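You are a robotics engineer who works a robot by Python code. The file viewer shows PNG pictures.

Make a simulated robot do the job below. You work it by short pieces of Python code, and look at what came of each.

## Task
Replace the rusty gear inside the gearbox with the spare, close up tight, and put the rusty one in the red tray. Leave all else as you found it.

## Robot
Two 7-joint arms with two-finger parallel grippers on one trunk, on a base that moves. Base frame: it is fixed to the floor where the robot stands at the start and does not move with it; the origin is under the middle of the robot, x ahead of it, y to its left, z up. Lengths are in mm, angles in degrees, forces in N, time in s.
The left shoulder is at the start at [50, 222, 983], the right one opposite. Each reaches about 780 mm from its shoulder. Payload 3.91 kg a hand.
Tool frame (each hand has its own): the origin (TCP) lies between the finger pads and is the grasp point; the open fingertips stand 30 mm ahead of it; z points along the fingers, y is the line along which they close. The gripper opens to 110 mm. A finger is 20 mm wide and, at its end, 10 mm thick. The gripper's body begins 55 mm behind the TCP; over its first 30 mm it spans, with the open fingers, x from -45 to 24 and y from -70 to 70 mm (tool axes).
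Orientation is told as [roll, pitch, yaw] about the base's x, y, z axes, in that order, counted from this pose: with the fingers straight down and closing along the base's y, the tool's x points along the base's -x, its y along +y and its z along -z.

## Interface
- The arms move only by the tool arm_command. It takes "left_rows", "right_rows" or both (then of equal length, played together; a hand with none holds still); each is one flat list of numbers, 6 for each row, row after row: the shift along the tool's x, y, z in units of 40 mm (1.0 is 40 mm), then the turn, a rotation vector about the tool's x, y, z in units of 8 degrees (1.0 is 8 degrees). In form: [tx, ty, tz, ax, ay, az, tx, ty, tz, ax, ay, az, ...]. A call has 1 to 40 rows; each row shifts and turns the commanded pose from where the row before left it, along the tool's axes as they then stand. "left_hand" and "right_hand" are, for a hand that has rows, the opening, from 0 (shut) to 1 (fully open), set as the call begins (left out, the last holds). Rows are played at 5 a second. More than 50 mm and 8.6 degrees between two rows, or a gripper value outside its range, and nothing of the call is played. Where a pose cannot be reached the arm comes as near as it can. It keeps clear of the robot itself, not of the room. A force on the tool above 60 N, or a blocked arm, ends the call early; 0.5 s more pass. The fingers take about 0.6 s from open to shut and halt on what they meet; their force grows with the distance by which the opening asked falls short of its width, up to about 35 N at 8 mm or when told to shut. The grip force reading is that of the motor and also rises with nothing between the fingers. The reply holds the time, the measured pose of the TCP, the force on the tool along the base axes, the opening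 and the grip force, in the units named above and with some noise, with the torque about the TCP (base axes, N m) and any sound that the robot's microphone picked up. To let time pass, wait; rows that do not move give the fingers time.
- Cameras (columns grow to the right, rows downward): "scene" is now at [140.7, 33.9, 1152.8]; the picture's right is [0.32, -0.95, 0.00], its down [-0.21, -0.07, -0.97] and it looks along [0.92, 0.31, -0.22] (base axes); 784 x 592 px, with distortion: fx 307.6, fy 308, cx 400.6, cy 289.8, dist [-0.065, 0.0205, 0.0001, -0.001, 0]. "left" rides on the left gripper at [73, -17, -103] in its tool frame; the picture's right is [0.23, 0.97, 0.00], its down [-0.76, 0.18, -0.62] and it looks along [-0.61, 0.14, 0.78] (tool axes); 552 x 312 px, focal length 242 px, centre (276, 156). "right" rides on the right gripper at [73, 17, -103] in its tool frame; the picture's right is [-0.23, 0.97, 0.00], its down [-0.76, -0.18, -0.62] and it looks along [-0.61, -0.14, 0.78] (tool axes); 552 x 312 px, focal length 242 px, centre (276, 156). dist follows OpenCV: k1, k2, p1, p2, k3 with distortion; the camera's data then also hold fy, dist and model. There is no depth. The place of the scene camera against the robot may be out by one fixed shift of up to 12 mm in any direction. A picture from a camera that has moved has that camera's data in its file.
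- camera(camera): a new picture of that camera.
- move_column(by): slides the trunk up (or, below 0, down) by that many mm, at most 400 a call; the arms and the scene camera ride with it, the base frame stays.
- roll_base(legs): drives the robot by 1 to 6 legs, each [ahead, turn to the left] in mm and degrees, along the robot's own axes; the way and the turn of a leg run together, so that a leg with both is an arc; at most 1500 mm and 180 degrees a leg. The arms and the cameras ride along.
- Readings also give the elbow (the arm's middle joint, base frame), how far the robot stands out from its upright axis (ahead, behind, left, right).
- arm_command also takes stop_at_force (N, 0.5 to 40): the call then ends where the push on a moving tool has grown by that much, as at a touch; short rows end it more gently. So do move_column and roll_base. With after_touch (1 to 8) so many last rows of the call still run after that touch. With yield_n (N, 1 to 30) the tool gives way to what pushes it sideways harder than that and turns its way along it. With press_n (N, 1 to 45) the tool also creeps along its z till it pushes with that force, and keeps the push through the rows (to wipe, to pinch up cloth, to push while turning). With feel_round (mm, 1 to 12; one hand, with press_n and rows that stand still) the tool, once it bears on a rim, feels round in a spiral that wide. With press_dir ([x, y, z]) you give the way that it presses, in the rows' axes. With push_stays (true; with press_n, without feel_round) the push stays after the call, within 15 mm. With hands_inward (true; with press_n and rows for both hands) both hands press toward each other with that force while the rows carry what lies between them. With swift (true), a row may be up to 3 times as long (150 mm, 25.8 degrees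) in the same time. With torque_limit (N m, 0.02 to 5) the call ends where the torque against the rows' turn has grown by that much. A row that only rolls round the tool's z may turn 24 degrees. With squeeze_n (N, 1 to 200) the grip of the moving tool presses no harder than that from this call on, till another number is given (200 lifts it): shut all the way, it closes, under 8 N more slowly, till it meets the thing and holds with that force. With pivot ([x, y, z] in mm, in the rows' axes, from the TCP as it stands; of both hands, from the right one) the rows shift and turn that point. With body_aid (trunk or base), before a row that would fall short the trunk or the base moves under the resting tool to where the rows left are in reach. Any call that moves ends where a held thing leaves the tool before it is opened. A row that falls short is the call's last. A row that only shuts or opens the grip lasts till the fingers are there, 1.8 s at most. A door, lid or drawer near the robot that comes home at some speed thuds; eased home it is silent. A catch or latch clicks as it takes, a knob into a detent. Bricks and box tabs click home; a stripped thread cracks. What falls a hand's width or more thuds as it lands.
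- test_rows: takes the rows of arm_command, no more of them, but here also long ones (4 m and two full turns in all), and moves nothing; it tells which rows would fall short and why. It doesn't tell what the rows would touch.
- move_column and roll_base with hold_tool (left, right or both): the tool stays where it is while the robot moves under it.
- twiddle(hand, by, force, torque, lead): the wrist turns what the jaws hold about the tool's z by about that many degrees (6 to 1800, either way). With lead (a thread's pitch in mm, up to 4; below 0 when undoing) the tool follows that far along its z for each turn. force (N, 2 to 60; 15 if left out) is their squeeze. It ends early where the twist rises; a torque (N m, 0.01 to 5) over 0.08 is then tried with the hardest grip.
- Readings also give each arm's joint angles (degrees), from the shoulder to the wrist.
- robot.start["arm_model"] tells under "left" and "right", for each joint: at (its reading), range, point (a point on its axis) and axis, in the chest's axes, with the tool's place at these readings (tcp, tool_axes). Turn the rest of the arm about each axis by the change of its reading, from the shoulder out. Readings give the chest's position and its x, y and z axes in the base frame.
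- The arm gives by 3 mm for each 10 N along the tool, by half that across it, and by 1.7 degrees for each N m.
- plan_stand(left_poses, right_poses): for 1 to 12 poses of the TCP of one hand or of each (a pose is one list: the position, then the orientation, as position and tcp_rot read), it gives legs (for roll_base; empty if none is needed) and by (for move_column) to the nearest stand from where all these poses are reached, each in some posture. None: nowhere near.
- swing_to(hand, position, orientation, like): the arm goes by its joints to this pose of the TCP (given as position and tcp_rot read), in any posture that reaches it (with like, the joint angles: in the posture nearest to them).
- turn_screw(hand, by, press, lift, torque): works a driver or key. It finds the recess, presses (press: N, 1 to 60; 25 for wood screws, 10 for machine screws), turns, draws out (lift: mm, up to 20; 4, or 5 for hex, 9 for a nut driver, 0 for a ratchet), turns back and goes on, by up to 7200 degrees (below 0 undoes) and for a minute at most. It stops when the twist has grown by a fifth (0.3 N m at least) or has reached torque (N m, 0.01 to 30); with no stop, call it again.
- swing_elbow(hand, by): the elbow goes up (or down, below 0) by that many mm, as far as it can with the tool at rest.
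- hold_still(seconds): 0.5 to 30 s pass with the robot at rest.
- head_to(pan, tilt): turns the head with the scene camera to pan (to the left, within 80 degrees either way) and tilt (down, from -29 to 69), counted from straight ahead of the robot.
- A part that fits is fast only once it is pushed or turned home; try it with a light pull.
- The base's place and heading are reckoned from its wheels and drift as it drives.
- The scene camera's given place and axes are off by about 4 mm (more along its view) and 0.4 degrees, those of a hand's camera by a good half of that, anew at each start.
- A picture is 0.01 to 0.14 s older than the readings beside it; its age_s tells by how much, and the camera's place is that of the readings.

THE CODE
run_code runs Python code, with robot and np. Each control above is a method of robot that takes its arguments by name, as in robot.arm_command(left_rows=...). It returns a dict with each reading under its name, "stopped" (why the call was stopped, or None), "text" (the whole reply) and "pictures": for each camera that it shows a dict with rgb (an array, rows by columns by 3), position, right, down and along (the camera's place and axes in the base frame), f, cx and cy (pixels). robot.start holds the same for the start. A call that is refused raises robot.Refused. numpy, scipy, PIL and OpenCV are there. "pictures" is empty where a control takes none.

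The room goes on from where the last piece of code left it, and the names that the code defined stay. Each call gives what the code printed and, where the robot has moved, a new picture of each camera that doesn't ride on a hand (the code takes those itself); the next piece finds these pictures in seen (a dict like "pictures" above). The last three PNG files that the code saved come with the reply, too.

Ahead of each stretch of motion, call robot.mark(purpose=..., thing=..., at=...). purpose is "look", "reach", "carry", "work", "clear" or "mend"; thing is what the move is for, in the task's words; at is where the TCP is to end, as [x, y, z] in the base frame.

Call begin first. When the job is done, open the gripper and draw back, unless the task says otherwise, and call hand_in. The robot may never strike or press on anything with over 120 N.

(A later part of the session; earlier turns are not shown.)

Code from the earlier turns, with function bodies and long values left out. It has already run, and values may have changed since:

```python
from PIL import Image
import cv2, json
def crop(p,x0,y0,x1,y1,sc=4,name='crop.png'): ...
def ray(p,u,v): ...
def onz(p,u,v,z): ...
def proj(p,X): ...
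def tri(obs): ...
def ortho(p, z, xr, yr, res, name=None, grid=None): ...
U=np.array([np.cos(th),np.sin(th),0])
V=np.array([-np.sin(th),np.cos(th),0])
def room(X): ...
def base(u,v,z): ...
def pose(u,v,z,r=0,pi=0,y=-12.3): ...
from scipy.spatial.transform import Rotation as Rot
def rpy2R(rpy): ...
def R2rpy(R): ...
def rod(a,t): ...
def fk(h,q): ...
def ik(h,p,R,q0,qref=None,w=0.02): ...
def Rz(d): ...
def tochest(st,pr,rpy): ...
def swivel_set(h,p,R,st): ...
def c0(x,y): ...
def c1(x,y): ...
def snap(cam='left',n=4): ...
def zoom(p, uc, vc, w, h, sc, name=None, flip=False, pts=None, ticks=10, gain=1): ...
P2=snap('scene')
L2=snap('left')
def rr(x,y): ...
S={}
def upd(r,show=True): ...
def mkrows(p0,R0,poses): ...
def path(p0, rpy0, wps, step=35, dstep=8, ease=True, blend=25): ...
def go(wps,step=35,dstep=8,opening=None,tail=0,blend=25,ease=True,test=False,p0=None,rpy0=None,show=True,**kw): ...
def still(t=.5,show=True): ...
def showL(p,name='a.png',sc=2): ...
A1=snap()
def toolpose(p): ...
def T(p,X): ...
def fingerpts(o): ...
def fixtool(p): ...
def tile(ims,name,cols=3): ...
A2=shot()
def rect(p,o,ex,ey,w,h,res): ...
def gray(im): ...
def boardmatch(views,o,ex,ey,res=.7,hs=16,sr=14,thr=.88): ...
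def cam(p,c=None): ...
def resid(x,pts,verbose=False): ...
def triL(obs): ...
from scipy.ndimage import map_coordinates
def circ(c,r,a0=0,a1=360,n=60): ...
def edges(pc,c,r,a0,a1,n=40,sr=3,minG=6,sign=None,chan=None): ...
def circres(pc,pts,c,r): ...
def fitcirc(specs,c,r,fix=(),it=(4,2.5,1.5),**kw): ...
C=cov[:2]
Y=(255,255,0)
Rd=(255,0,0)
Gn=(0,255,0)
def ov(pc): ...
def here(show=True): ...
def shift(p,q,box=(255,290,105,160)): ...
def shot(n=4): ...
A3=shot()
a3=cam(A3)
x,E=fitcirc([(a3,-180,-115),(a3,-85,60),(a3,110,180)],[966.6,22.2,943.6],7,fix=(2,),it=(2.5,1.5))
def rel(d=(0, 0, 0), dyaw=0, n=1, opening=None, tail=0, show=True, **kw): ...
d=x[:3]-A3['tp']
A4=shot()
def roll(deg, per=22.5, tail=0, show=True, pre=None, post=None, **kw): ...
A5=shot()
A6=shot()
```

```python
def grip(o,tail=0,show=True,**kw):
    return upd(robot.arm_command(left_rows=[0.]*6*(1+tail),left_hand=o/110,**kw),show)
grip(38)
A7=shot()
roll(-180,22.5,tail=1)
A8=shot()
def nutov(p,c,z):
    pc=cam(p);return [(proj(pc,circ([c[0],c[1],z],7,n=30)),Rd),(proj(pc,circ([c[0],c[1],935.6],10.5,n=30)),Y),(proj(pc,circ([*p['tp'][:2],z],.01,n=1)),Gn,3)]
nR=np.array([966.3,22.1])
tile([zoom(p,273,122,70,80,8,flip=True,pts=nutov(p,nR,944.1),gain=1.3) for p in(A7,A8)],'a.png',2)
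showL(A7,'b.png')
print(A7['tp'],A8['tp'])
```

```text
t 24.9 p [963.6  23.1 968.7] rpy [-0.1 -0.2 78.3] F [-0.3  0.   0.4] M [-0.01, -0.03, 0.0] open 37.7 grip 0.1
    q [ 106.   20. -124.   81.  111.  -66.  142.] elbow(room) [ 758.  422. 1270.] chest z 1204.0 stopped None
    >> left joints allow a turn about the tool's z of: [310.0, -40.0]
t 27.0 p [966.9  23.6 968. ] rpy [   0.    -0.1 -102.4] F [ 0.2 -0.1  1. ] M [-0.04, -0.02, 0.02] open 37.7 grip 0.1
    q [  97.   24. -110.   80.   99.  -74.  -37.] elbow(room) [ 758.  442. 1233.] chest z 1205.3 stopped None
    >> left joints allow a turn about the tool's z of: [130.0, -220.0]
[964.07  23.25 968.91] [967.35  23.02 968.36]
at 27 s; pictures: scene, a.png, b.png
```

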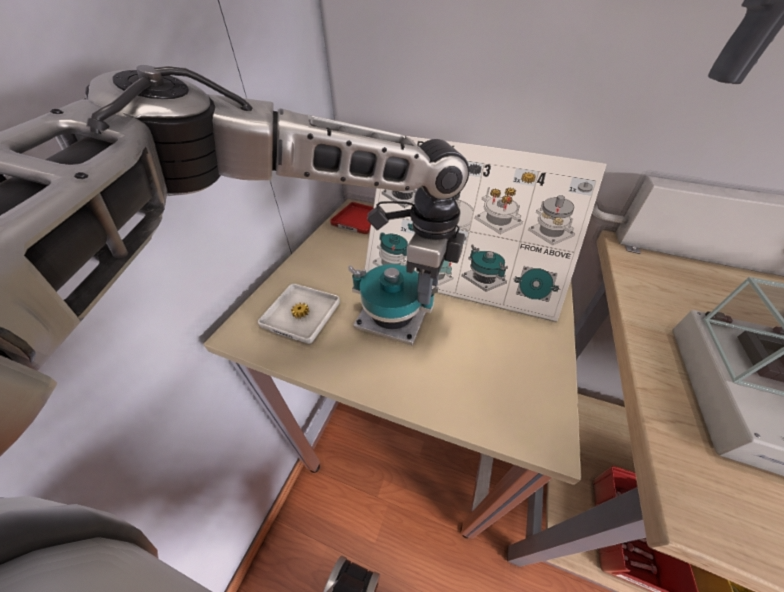

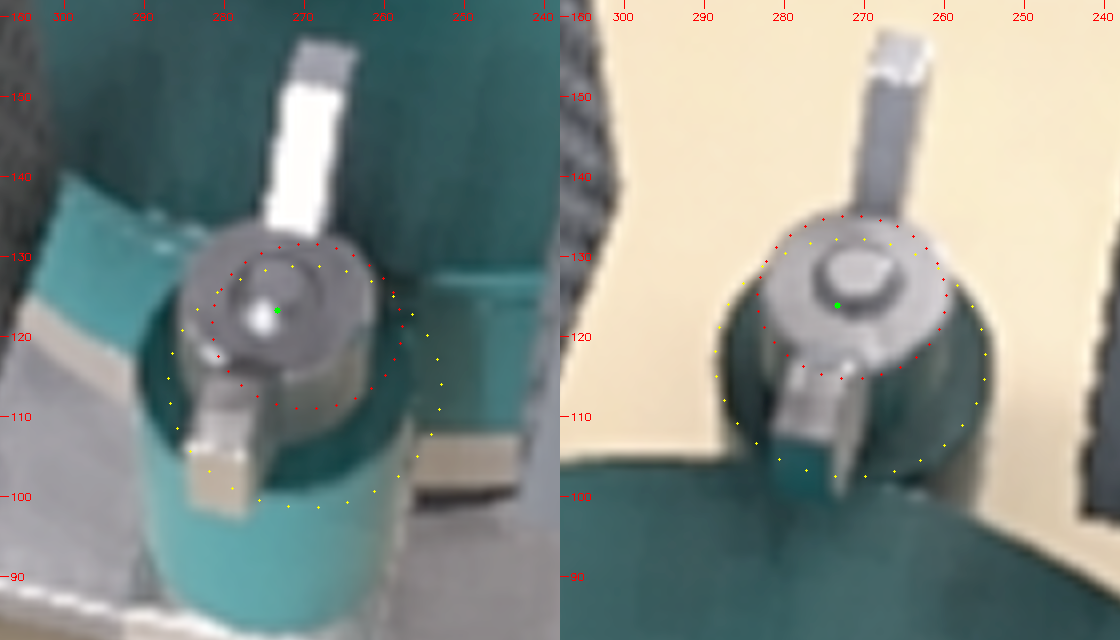

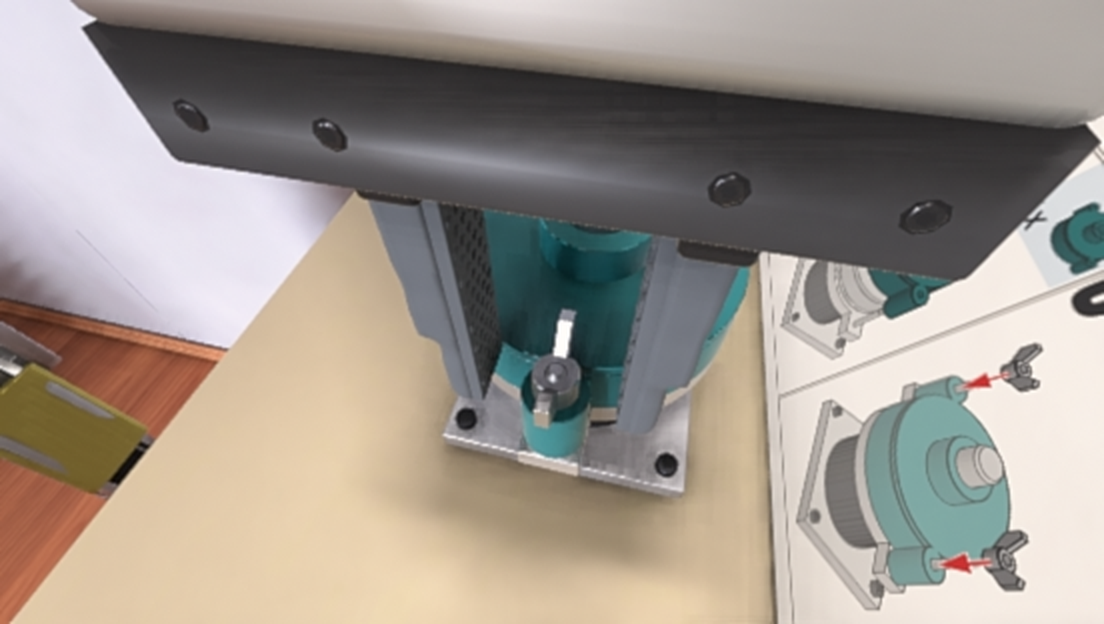

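```python
import io,contextlib
def quiet(f,*a,**k):
    with contextlib.redirect_stdout(io.StringIO()): return f(*a,**k)
def nutmeas(p,zn,c0=None):
    # boss-top centre (for height zn) in the tool frame, and the nut's height from the ear's rim
    pc=cam(p);yaw=R2rpy(p['tR'])[2];c0=p['tp'][:2] if c0 is None else c0
    x,E=quiet(fitcirc,[(pc,yaw-100,yaw-25),(pc,yaw+25,yaw+100)],[*c0,zn],7,fix=(2,3),it=(4,2.5,1.5))
    e,E2=quiet(fitcirc,[(pc,yaw-95,yaw-50),(pc,yaw+50,yaw+95)],[*x[:2],935.6],10.5,fix=(2,3),it=(3,2,1.5))
    o=pc['position'];d=x[:3]-o;t=((e[:2]-o[:2])@d[:2])/(d[:2]@d[:2])
    return x[:3],e[:3],(o+t*d)[2]
print(nutmeas(A3,943.6),nutmeas(A8,944.1))
def shiftrow(d): return list(S['R'].T@np.array(d,float)/40)+[0,0,0]
Z6=[0.]*6
NUT=dict(z=944.1,n=1,pics=[A3,A8])
def undo_stroke(lead=.5,c=None):
    p=NUT['pics'][-1];x,e,zn=nutmeas(p,NUT['z'])
    d=np.r_[np.clip(.7*(x[:2]-p['tp'][:2]),-1.5,1.5),0] if c is None else np.array(c,float)
    roll(180,22.5,pre=shiftrow(d)+Z6,left_hand=0,show=False);F=S['F'].copy();M=S['M'][2];op=S['r']['left_opening'];st=S['r']['stopped']
    NUT['z']+=lead;NUT['n']+=1
    roll(-180,22.5,pre=Z6,post=[0,0,-lead/40,0,0,0],left_hand=38/110,show=False)
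    p=shot(2);NUT['pics'].append(p);x,e,zn=nutmeas(p,NUT['z'])
    print(NUT['n'],'d',d[:2],'F',F,'Mz',M,'op',op,st,'| tool',p['tp'],'nut-tool',(x-p['tp']),'z by ear %.1f'%zn,'q3',S['q'][2],'elb v %.0f'%room(np.array(S['r']['left_elbow']))[1],S['r']['chest position'][2],S['r']['t'])
for i in range(3): undo_stroke()
tile([zoom(p,273,122,60,80,6,flip=True,gain=1.3) for p in NUT['pics']],'a.png',3)
```

```text
(array([966.45,  21.93, 943.6 ]), array([966.2 ,  22.47, 935.6 ]), np.float64(944.4914805718664)) (array([966.07,  21.31, 944.1 ]), array([965.84,  21.85, 935.6 ]), np.float64(944.9616415950193))
2 d [-0.9 -1.2] F [0.  5.5 0.8] Mz 0.0 op 12.8 None | tool [965.49  19.83 969.44] nut-tool [  0.92   1.7  -24.84] z by ear 944.6 q3 -110.7 elb v 439 1201.1 32.4
3 d [0.64 1.19] F [1.  6.1 2.2] Mz -0.03 op 12.3 None | tool [966.37  20.34 970.48] nut-tool [  0.83   0.89 -25.38] z by ear 945.8 q3 -109.2 elb v 441 1197.5 37.7
4 d [0.58 0.62] F [0.7 5.1 2.9] Mz -0.04 op 12.5 None | tool [966.53  22.87 970.32] nut-tool [ -0.31  -0.39 -24.72] z by ear 946.6 q3 -108.4 elb v 442 1205.4 43.2
at 43 s; pictures: scene, a.png
```

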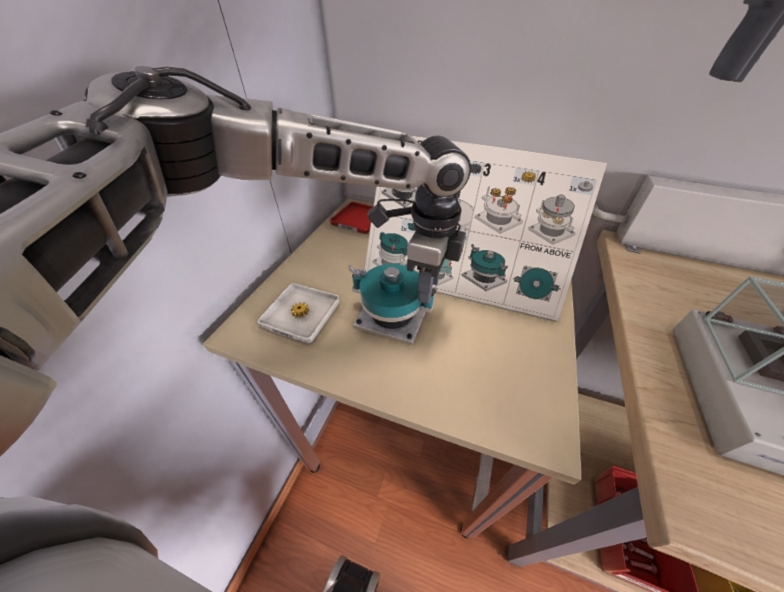

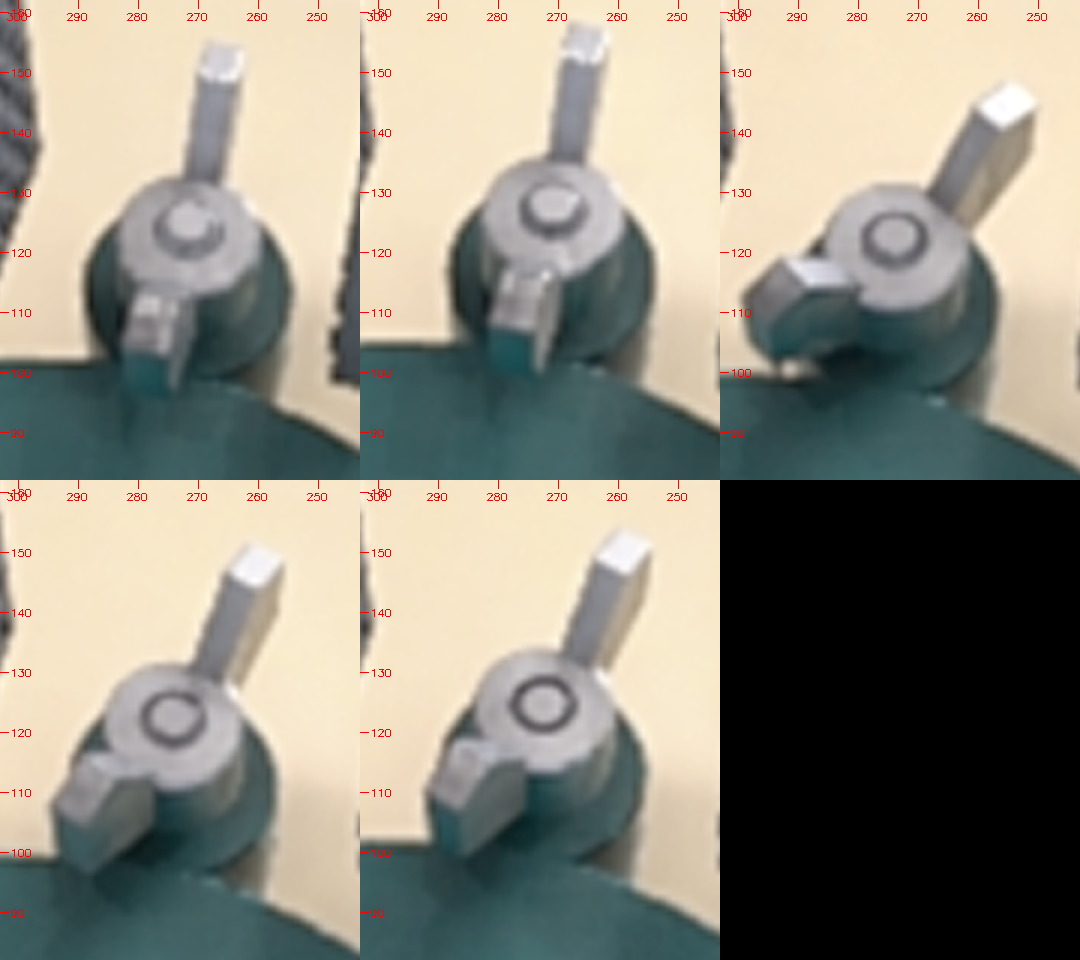

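```python
def wingang(p,c,zn,span=50):
    # direction of the far wing, from how little the wing's top looks like its surroundings
    pc=cam(p);yaw=R2rpy(p['tR'])[2];img=p['rgb'].astype(float);A=np.arange(-span,span+.1,1.);col=[]
    for a in A:
        e=np.array([np.cos(np.radians(yaw+a)),np.sin(np.radians(yaw+a)),0])
        uv=proj(pc,[np.r_[c[:2],zn+h]+r*e for r,h in((12,8),(13,9.5),(14,10.3),(15,10.3),(16,10.3))])
        v=np.array([map_coordinates(img[...,k],[uv[:,1],uv[:,0]],order=1) for k in range(3)]).T
        col.append(((v[:,0]-v[:,2])/(v.sum(1)+30)).mean())
    col=np.array(col);w=np.abs(col-np.median(col));w=np.clip(w-.5*w.max(),0,None)
    return float(w@A/w.sum())
print([round(wingang(p,nutmeas(p,z)[0],z),1) for p,z in zip(NUT['pics'],943.6+.5*np.arange(5))])
def undo_stroke(lead=.5,deg=180,gain=.5):
    p=NUT['pics'][-1];x,e,zn=nutmeas(p,NUT['z']);wa=wingang(p,x,NUT['z'])
    d=np.r_[np.clip(gain*(x[:2]-p['tp'][:2]),-1.2,1.2),0]
    if abs(wa)>5:
        n=int(np.ceil(abs(wa)/8));rel(d,wa,n,show=False);grip(0,show=False)
    else:
        upd(robot.arm_command(left_rows=[float(v) for v in shiftrow(d)]+Z6*2,left_hand=0),False)
    op0=S['r']['left_opening']
    roll(deg,22.5,show=False);F=S['F'].copy();M=S['M'][2];op=S['r']['left_opening'];st=S['r']['stopped']
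    NUT['z']+=lead;NUT['n']+=1
    grip(38,show=False)
    roll(-180,22.5,post=[0,0,-lead/40,0,0,0],show=False)
    p=shot(2);NUT['pics'].append(p);x,e,zn=nutmeas(p,NUT['z'])
    print(NUT['n'],'wa %.0f'%wa,'d',d[:2],'F',F,'Mz',M,'op',op0,op,st,'| tool',p['tp'],'nut-tool',(x-p['tp']),'z %.1f by ear %.1f'%(NUT['z'],zn),'q3',S['q'][2],'elb v %.0f'%room(np.array(S['r']['left_elbow']))[1],S['r']['chest position'][2],S['r']['t'])
for i in range(3): undo_stroke()
tile([zoom(p,273,122,60,80,6,flip=True,gain=1.3) for p in NUT['pics'][-3:]],'a.png',3)
```

```text
[-2.0, -1.6, -36.5, -22.5, -21.7]
5 wa -22 d [-0.15 -0.19] F [-4.3  3.5  4.3] Mz -0.05 op 13.0 13.0 None | tool [966.07  22.89 970.44] nut-tool [ -1.32  -1.13 -24.34] z 946.1 by ear 947.5 q3 -107.1 elb v 444 1205.8 49.8
6 wa 1 d [-0.66 -0.56] F [-1.4  3.2  2.5] Mz -0.02 op 12.8 12.8 None | tool [963.61  20.45 970.69] nut-tool [  0.98   0.85 -24.09] z 946.6 by ear 947.9 q3 -107.5 elb v 444 1199.3 55.9
7 wa 2 d [0.49 0.42] F [-2.8  5.2  0.7] Mz -0.03 op 13.0 13.0 None | tool [964.32  21.46 971.6 ] nut-tool [  0.22  -0.42 -24.5 ] z 947.1 by ear 948.5 q3 -107.7 elb v 442 1202.8 62.2
at 62 s; pictures: scene, a.png
```

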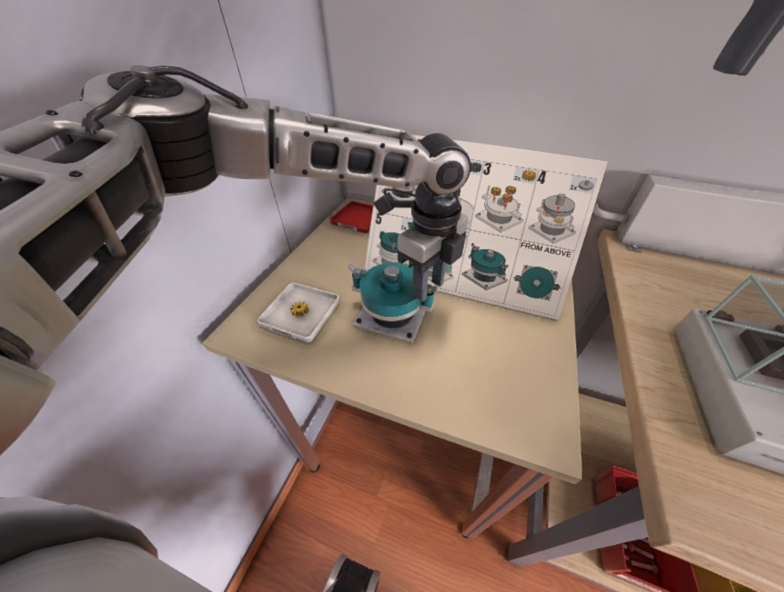

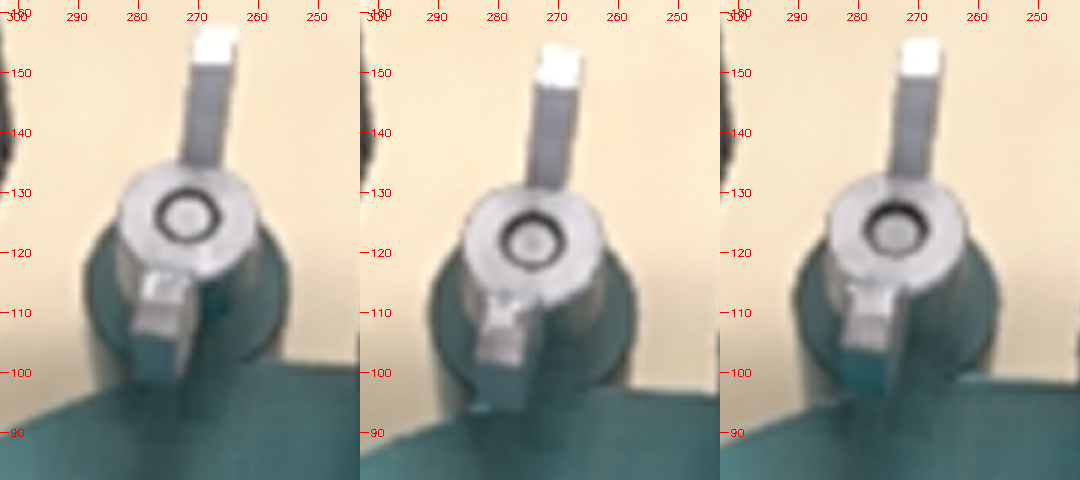

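```python
def undo_stroke(lead=.5,deg=180,gain=.4,pull=0):
    p=NUT['pics'][-1];x,e,zn=nutmeas(p,NUT['z']);wa=wingang(p,x,NUT['z']) if NUT.get('usewing',True) else 0
    d=np.r_[np.clip(gain*(x[:2]-p['tp'][:2]),-1.,1.),0]
    if abs(wa)>6:
        n=int(np.ceil(abs(wa)/8));rel(d,wa,n,show=False);grip(0,show=False)
    else:
        upd(robot.arm_command(left_rows=[float(v) for v in shiftrow(d)]+Z6*2,left_hand=0),False)
    op0=S['r']['left_opening']
    roll(deg,22.5,show=False,post=([0,0,-pull/40,0,0,0]+Z6*2 if pull else None));F=S['F'].copy();M=S['M'][2];op=S['r']['left_opening'];st=S['r']['stopped']
    NUT['z']+=lead;NUT['n']+=1
    ex_=[l for l in S['r']['text'].split('\n') if 'sound' in l or 'heard' in l or 'click' in l]
    if st or (pull and F[2]>-2.0):
        print(NUT['n'],'free?',F,st,ex_);upd(S['r']);return True
    grip(38,show=False)
    roll(-180,22.5,post=[0,0,(pull-lead)/40,0,0,0],show=False)
    p=shot(2);NUT['pics'].append(p);x,e,zn=nutmeas(p,NUT['z'])
    print(NUT['n'],'wa %.0f'%wa,'d',d[:2],'F',F,'Mz',M,'op',op,ex_,'| tool',p['tp'],'nut-tool',(x-p['tp']),'z %.1f by ear %.1f'%(NUT['z'],zn),'q3',S['q'][2],'elb v %.0f'%room(np.array(S['r']['left_elbow']))[1],S['r']['chest position'][2],S['r']['t'])
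    return False
for i in range(5):
    if undo_stroke(): break
else:
    for i in range(3):
        if undo_stroke(pull=2.5): break
tile([zoom(p,273,122,60,80,6,flip=True,gain=1.3) for p in NUT['pics'][-6:]],'a.png',3)
```

```text
8 wa 2 d [ 0.09 -0.17] F [1.  4.1 3.8] Mz -0.01 op 12.9 [] | tool [965.76  21.68 971.94] nut-tool [ -0.68  -0.61 -24.34] z 947.6 by ear 949.0 q3 -107.4 elb v 444 1202.6 68.3
9 wa 3 d [-0.27 -0.24] F [-0.1  4.4  2.1] Mz -0.01 op 13.1 [] | tool [966.33  21.77 972.97] nut-tool [ -0.86  -1.3  -24.87] z 948.1 by ear 949.5 q3 -106.6 elb v 441 1200.4 74.5
10 wa 3 d [-0.34 -0.52] F [-0.9  3.1 -0.2] Mz 0.04 op 12.8 [] | tool [966.07  21.67 972.75] nut-tool [ -0.98   0.13 -24.15] z 948.6 by ear 949.4 q3 -105.7 elb v 444 1204.3 80.6
11 wa 6 d [-0.39  0.05] F [1.  4.8 0.3] Mz 0.04 op 12.1 [] | tool [964.2   20.56 973.42] nut-tool [  0.19   0.45 -24.32] z 949.1 by ear 949.3 q3 -105.4 elb v 443 1201.4 86.7
12 wa 19 d [0.08 0.18] F [1.4 5.2 1.3] Mz -0.01 op 12.9 [] | tool [964.48  21.71 973.83] nut-tool [  0.78   1.78 -24.23] z 949.6 by ear 948.6 q3 -105.3 elb v 446 1204.3 93.3
13 free? [-0.2  5.  -1.3] None []
t 96.6 p [966.6  24.3 974.4] rpy [ 0.1 -0.4 74.9] F [-0.2  5.  -1.3] M [0.12, 0.01, 0.01] open 12.6 grip 35.2
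    q [ 100.   23. -113.   80.  102.  -74.  141.] elbow(room) [ 759.  438. 1243.] chest z 1204.3 stopped None
    >> left joints allow a turn about the tool's z of: [310.0, -30.0]
at 97 s; pictures: scene, a.png
```

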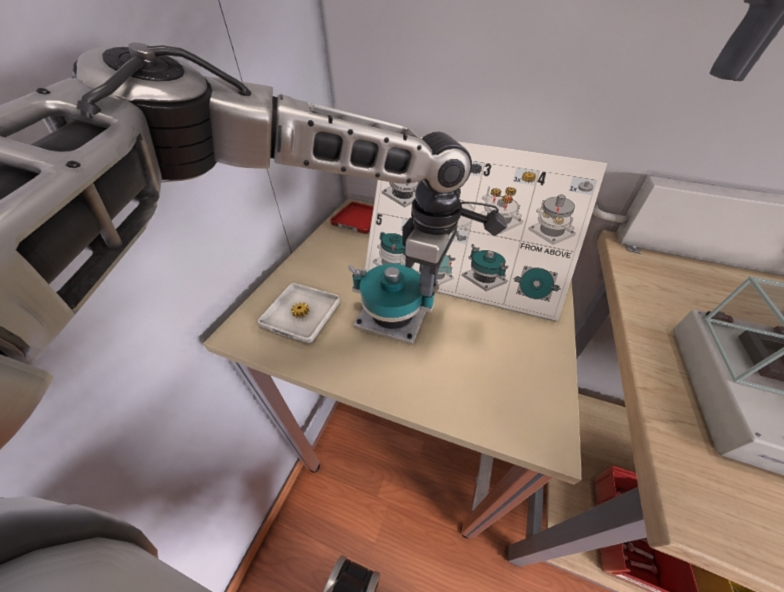

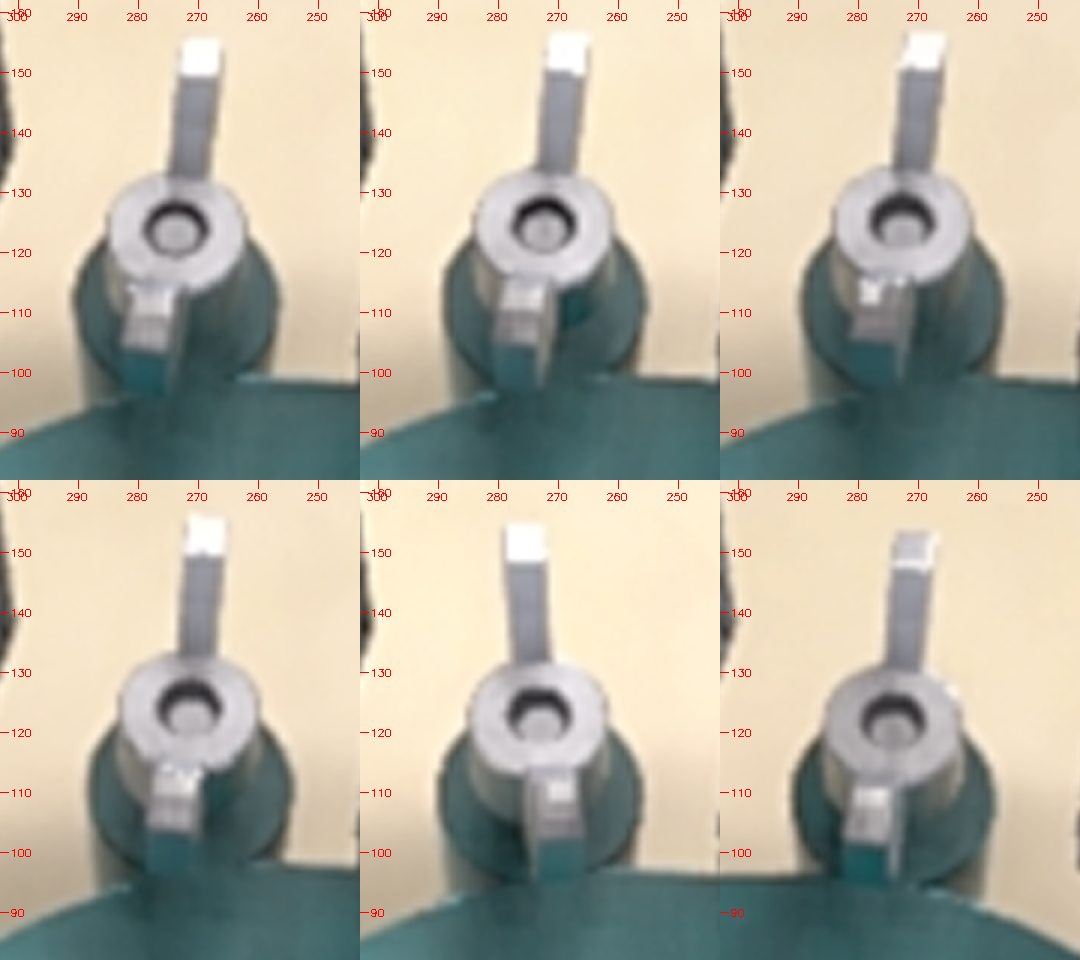

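```python
B0=shot()
robot.mark(purpose='carry',thing='right wing nut',at=[835,60,885])
rel([0,1.2,0.5],0,1,show=False)
rel([0,0,12],0,6,stop_at_force=8,tail=1)
B1=shot()
tile([zoom(p,273,112,80,100,7,flip=True,gain=1.3) for p in (B0,B1)],'a.png',2)
```

```text
t 98.6 p [965.5  21.9 989.5] rpy [-0.1  0.  74.5] F [-0.5  0.4  0.1] M [-0.01, 0.0, -0.01] open 12.6 grip 35.1
    q [ 101.   24. -112.   81.  103.  -75.  140.] elbow(room) [ 754.  442. 1249.] chest z 1204.3 stopped None
    >> left joints allow a turn about the tool's z of: [310.0, -30.0]
at 99 s; pictures: scene, a.png
```

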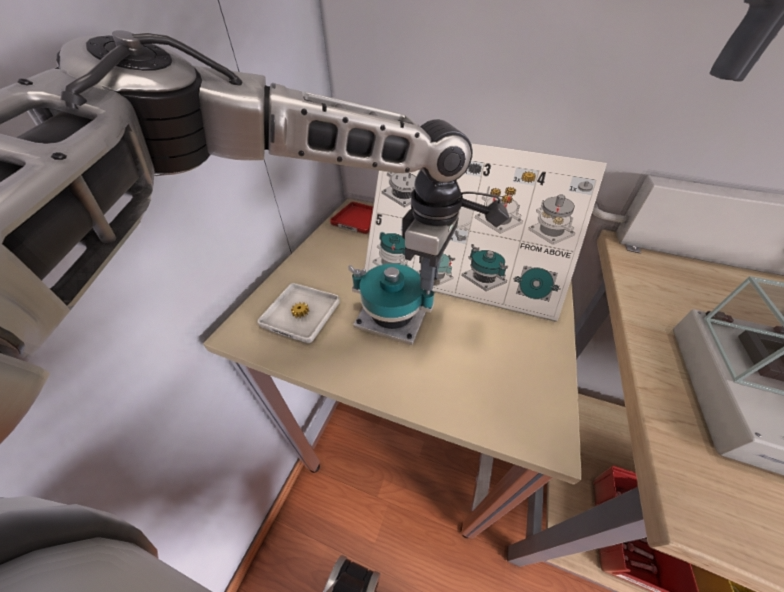

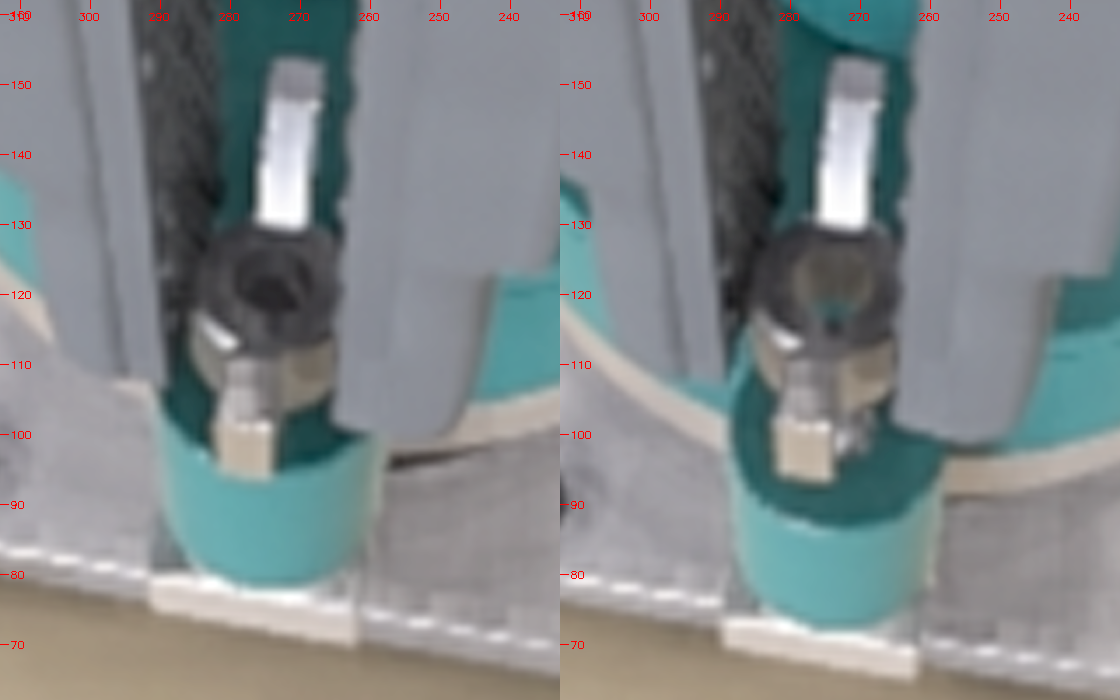

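```python
def orthoR(pc,z,ur,vr,res,name=None,grid=50,gain=1):
    us=np.arange(ur[1],ur[0],-res);vs=np.arange(vr[1],vr[0],-res);A,B=np.meshgrid(us,vs,indexing='ij')
    P=A.reshape(-1,1)*U+B.reshape(-1,1)*V+[0,0,z];uv=proj(pc,P);uv[(P-pc['position'])@pc['along']<1]=-50;uv=np.clip(uv,-50,2000)
    im=cv2.remap(pc['rgb'],uv[:,0].reshape(A.shape).astype('f4'),uv[:,1].reshape(A.shape).astype('f4'),cv2.INTER_CUBIC)
    if gain!=1: im=(255*(im/255.)**(1/gain)).astype('u1')
    if grid:
        o=im.copy()
        for x in np.arange(np.ceil(ur[0]/grid)*grid,ur[1],grid):
            r=int(round((ur[1]-x)/res));cv2.line(o,(0,r),(im.shape[1],r),(0,0,255),1);[cv2.putText(k,'%d'%x,(2,r-2),0,0.4,(0,0,255),1) for k in(im,o)]
        for y in np.arange(np.ceil(vr[0]/grid)*grid,vr[1],grid):
            c=int(round((vr[1]-y)/res));cv2.line(o,(c,0),(c,im.shape[0]),(0,0,255),1);[cv2.putText(k,'%d'%y,(c+2,12),0,0.4,(0,0,255),1) for k in(im,o)]
        im=cv2.addWeighted(im,.8,o,.2,0)
    if name: Image.fromarray(im).save(name)
    return im
def ll(p,x,y): return (p,551-(x/2-.25),311-(y/2-.25))
print('plate corners',triL([ll(A7,445,434),(L2,295.8,53.6)]) if 0 else '',triL([ll(A7,445,433),(A1,267.5,11.5),(L2,247.3,41.6)]),triL([ll(A7,466,418),(A1,277.3,18),(L2,250.8,46.3)]))
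orthoR(cam(L2),850,(700,1350),(-100,700),.8,'a.png');orthoR(P2,850,(700,1350),(-100,700),.8,'b.png')
print(room(np.r_[C,0]),room(np.r_[nR,0]))
```

```text
plate corners  (array([914.43,  40.99, 863.42]), [array([ 0.2, -0.3]), array([ 0.3, -0.5]), array([-0.1,  0.2])]) (array([923.91,  48.57, 864.69]), [array([-0.7,  0.3]), array([ 0. , -0.7]), array([-0.3,  0. ])])
[939.44 295.86   0.  ] [939.41 227.44   0.  ]
at 99 s; pictures: a.png, b.png
```

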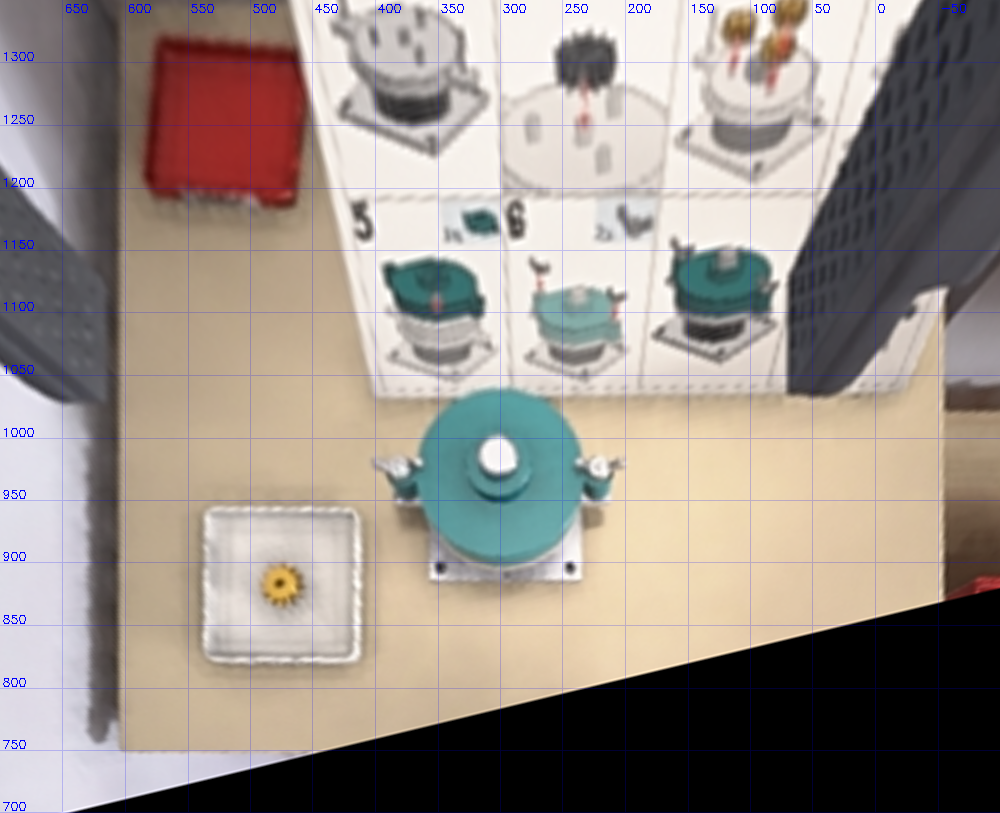

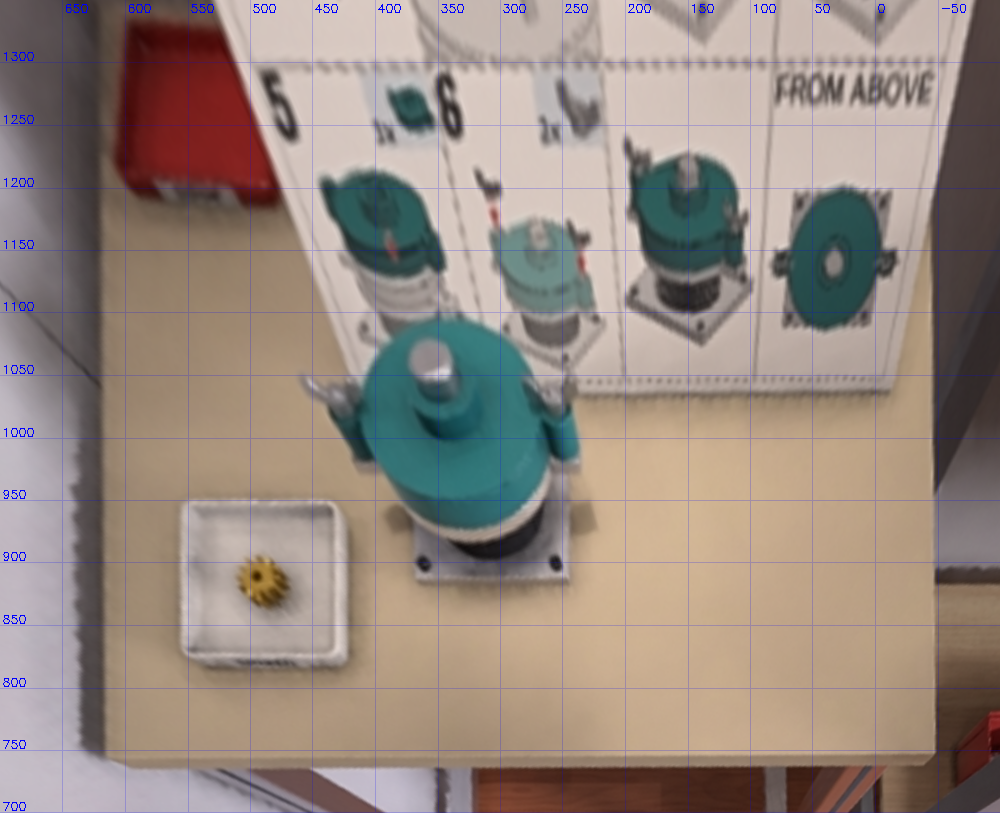

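```python
def W(u,v,z,yaw=-12.3,pitch=0): return list(base(u,v,z))+[0,pitch,yaw]
robot.mark(purpose='carry',thing='right wing nut',at=list(map(float,base(815,210,890))))
go([W(900,220,995,50),W(815,210,960,-5),W(815,210,899)],step=25,dstep=8.3,blend=40)
B2=shot(1)
rel([0,0,-14],0,7,stop_at_force=2.5)
B3=shot()
zoom(B3,273,112,80,100,7,'a.png',flip=True,gain=1.3)
```

```text
t 101.9 p [841.1  32.4 899.1] rpy [  0.1  -0.1 -12.1] F [ 0.8 -0.2  0.3] M [0.01, -0.02, -0.02] open 12.6 grip 34.9
    q [  93.   28. -117.  108.   85.  -65.   80.] elbow(room) [ 750.  461. 1216.] chest z 1207.0 stopped None
    >> left joints allow a turn about the tool's z of: [250.0, -90.0]
t 103.6 p [842.6  32.8 884.8] rpy [  0.1   0.  -12.1] F [ 0.7 -0.3 -0.7] M [0.0, 0.01, 0.03] open 12.6 grip 34.8
    q [  92.   28. -118.  107.   83.  -64.   80.] elbow(room) [ 750.  460. 1203.] chest z 1207.0 stopped None
    >> left joints allow a turn about the tool's z of: [250.0, -90.0]
at 104 s; pictures: scene, a.png
```

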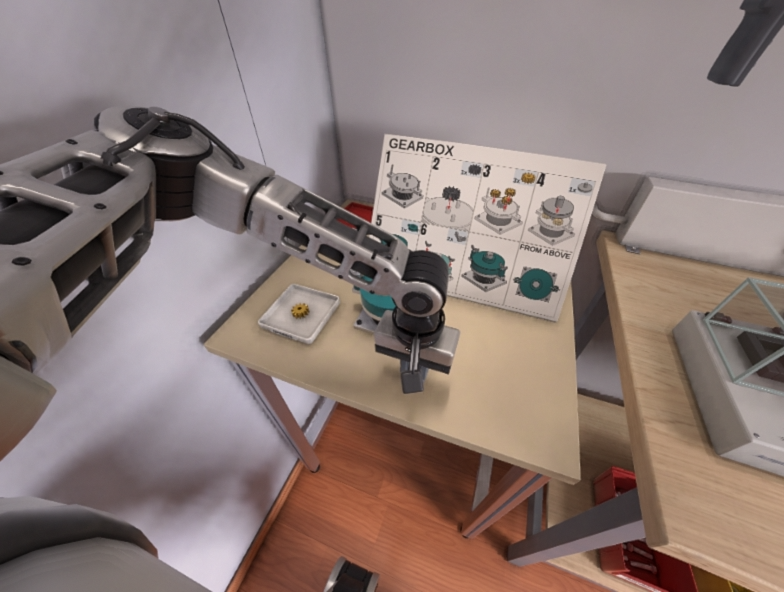

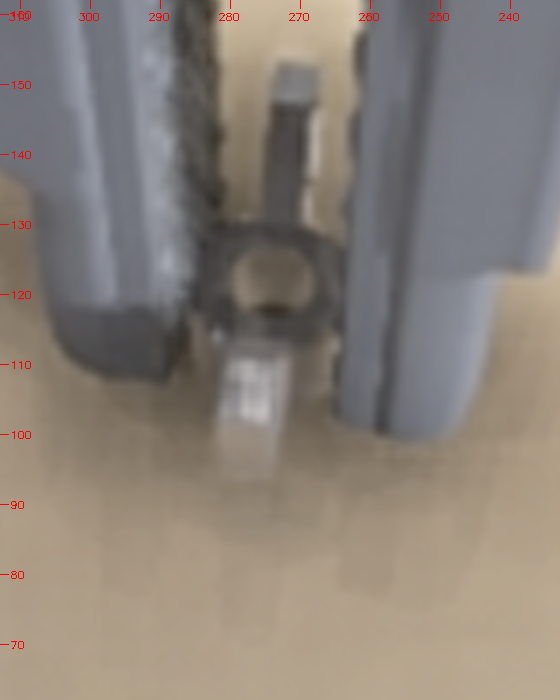

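```python
rel([0,0,-8],0,6,stop_at_force=2.5)
B3=shot()
zoom(B3,273,112,80,100,7,'a.png',flip=True,gain=1.3)
```

```text
t 104.8 p [842.5  31.9 883.5] rpy [  0.1   0.  -12.1] F [-0.9  0.4 -0.2] M [-0.02, -0.01, 0.03] open 12.6 grip 35.4
    q [  91.   28. -118.  106.   83.  -64.   80.] elbow(room) [ 754.  457. 1202.] chest z 1206.9 stopped stopped in row 3 (left hand): the force on the tool changed by as much as was asked; the commanded pose now lies on the row's line, as far along as the tool got
    >> left joints allow a turn about the tool's z of: [250.0, -90.0]
    >> stopped in row 3 (left hand): the force on the tool changed by as much as was asked; the commanded pose now lies on the row's line, as far along as the tool got
at 105 s; pictures: scene, a.png
```

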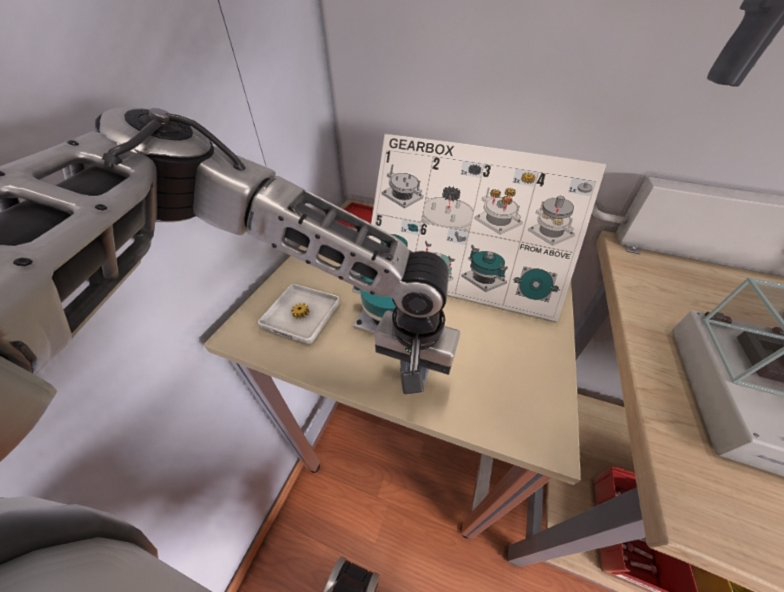

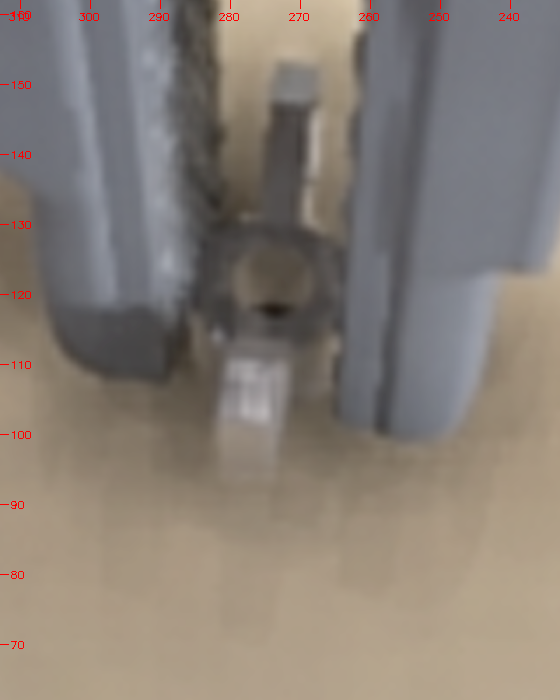

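```python
robot.mark(purpose='clear',thing='right wing nut',at=[842,32,930])
grip(38,show=False)
NR_park=shot();print(NR_park['tp'],R2rpy(NR_park['tR']))
robot.mark(purpose='reach',thing='left wing nut',at=[996,156,968])
p=S['p']
go([[p[0],p[1],960,0,0,-15],[900,80,1020,0,0,-55],[996,155.6,1020,0,0,-98],[996,155.6,992,0,0,-102.3]],step=30,dstep=8.3,blend=35,tail=1)
C1=shot();c1_=cam(C1)
tile([zoom(NR_park,273,112,80,100,7,flip=True,gain=1.3),zoom(C1,277,105,80,100,7,flip=True,gain=1.3,pts=nutov(C1,[996,155.6],943.6))],'a.png',2)
showL(C1,'b.png')
```

```text
[843.04  32.44 883.24] [  0.13   0.01 -12.11]
t 108.8 p [994.9 154.8 990.9] rpy [   0.2   -0.1 -102.2] F [-0.2  0.2 -0.2] M [-0.01, -0.03, 0.03] open 38.1 grip 0.1
    q [  98.   43. -108.   85.   97.  -78.  -51.] elbow(room) [ 710.  526. 1233.] chest z 1207.9 stopped None
    >> left joints allow a turn about the tool's z of: [120.0, -220.0]
at 109 s; pictures: scene, a.png, b.png
```

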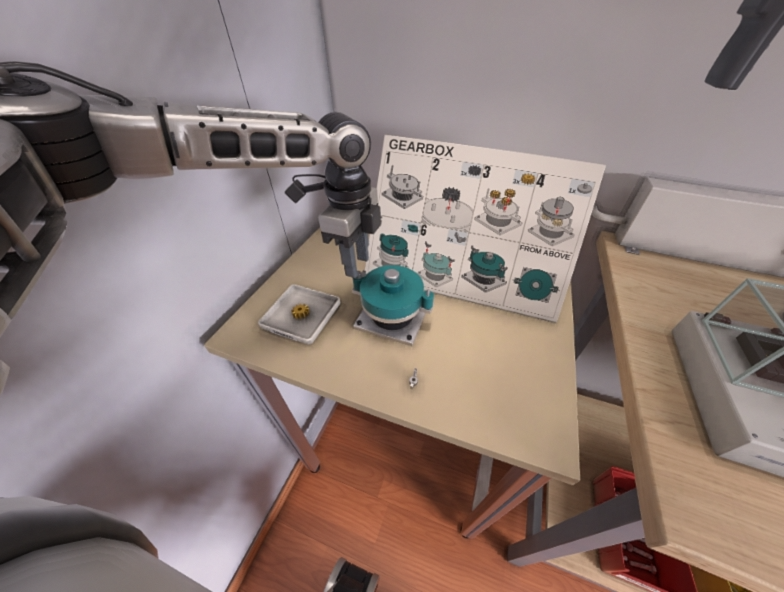

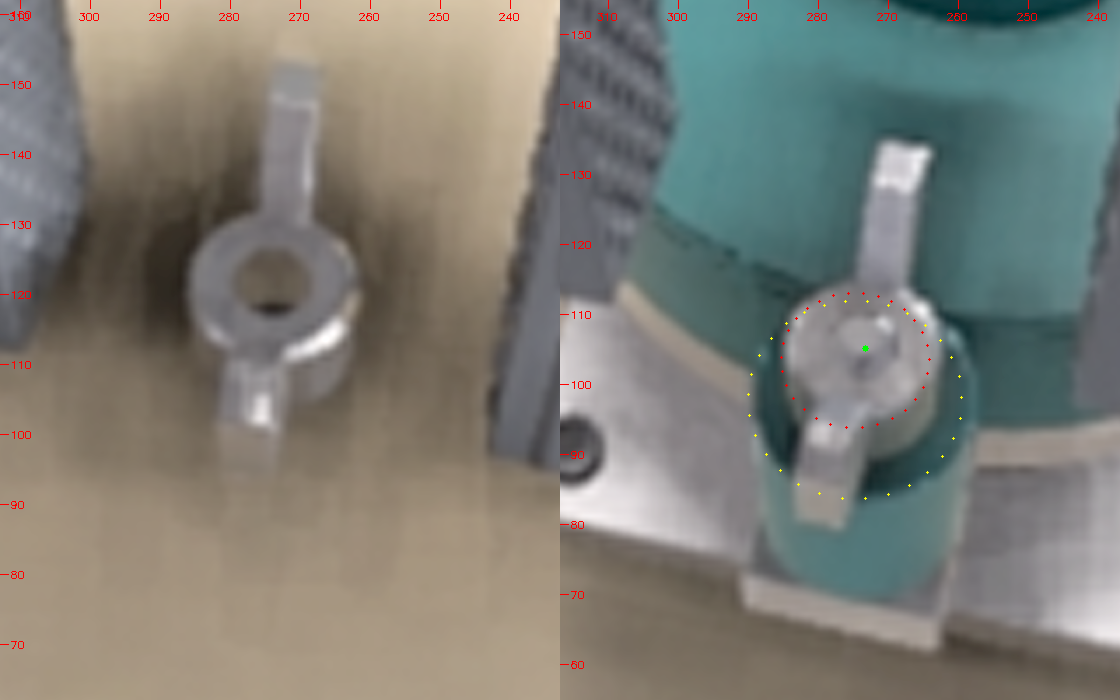

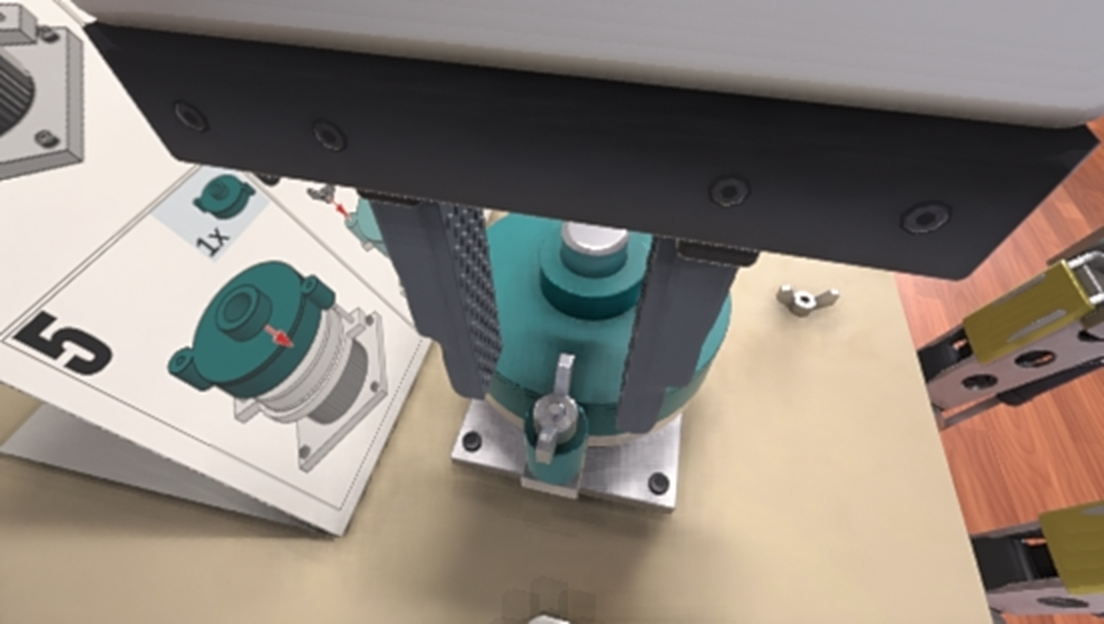

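```python
x,e,zn=nutmeas(C1,943.6);print(x,x-C1['tp'],wingang(C1,x,943.6))
go([[x[0],x[1],968.5,0,0,-102.3]],step=10,tail=1)
C2=shot()
NUT=dict(z=943.6,n=0,pics=[C2]);x,e,zn=nutmeas(C2,943.6);print(x,x-C2['tp'],zn,wingang(C2,x,943.6))
nL=x[:2].copy()
zoom(C2,273,122,60,80,8,'a.png',flip=True,gain=1.3,pts=nutov(C2,x,943.6))
```

```text
[994.88 154.02 943.6 ] [ -0.16  -0.48 -47.71] -0.7213627747683475
t 109.9 p [993.1 154.  970. ] rpy [   0.2   -0.1 -102.1] F [-0.5 -0.4  0.3] M [0.01, 0.02, 0.02] open 38.1 grip 0.0
    q [  96.   43. -108.   84.   96.  -76.  -50.] elbow(room) [ 709.  528. 1226.] chest z 1207.9 stopped None
    >> left joints allow a turn about the tool's z of: [120.0, -220.0]
[994.01 153.61 943.6 ] [  0.97   0.31 -25.81] 943.9787681749593 -1.5527628318586129
at 110 s; pictures: scene, a.png
```

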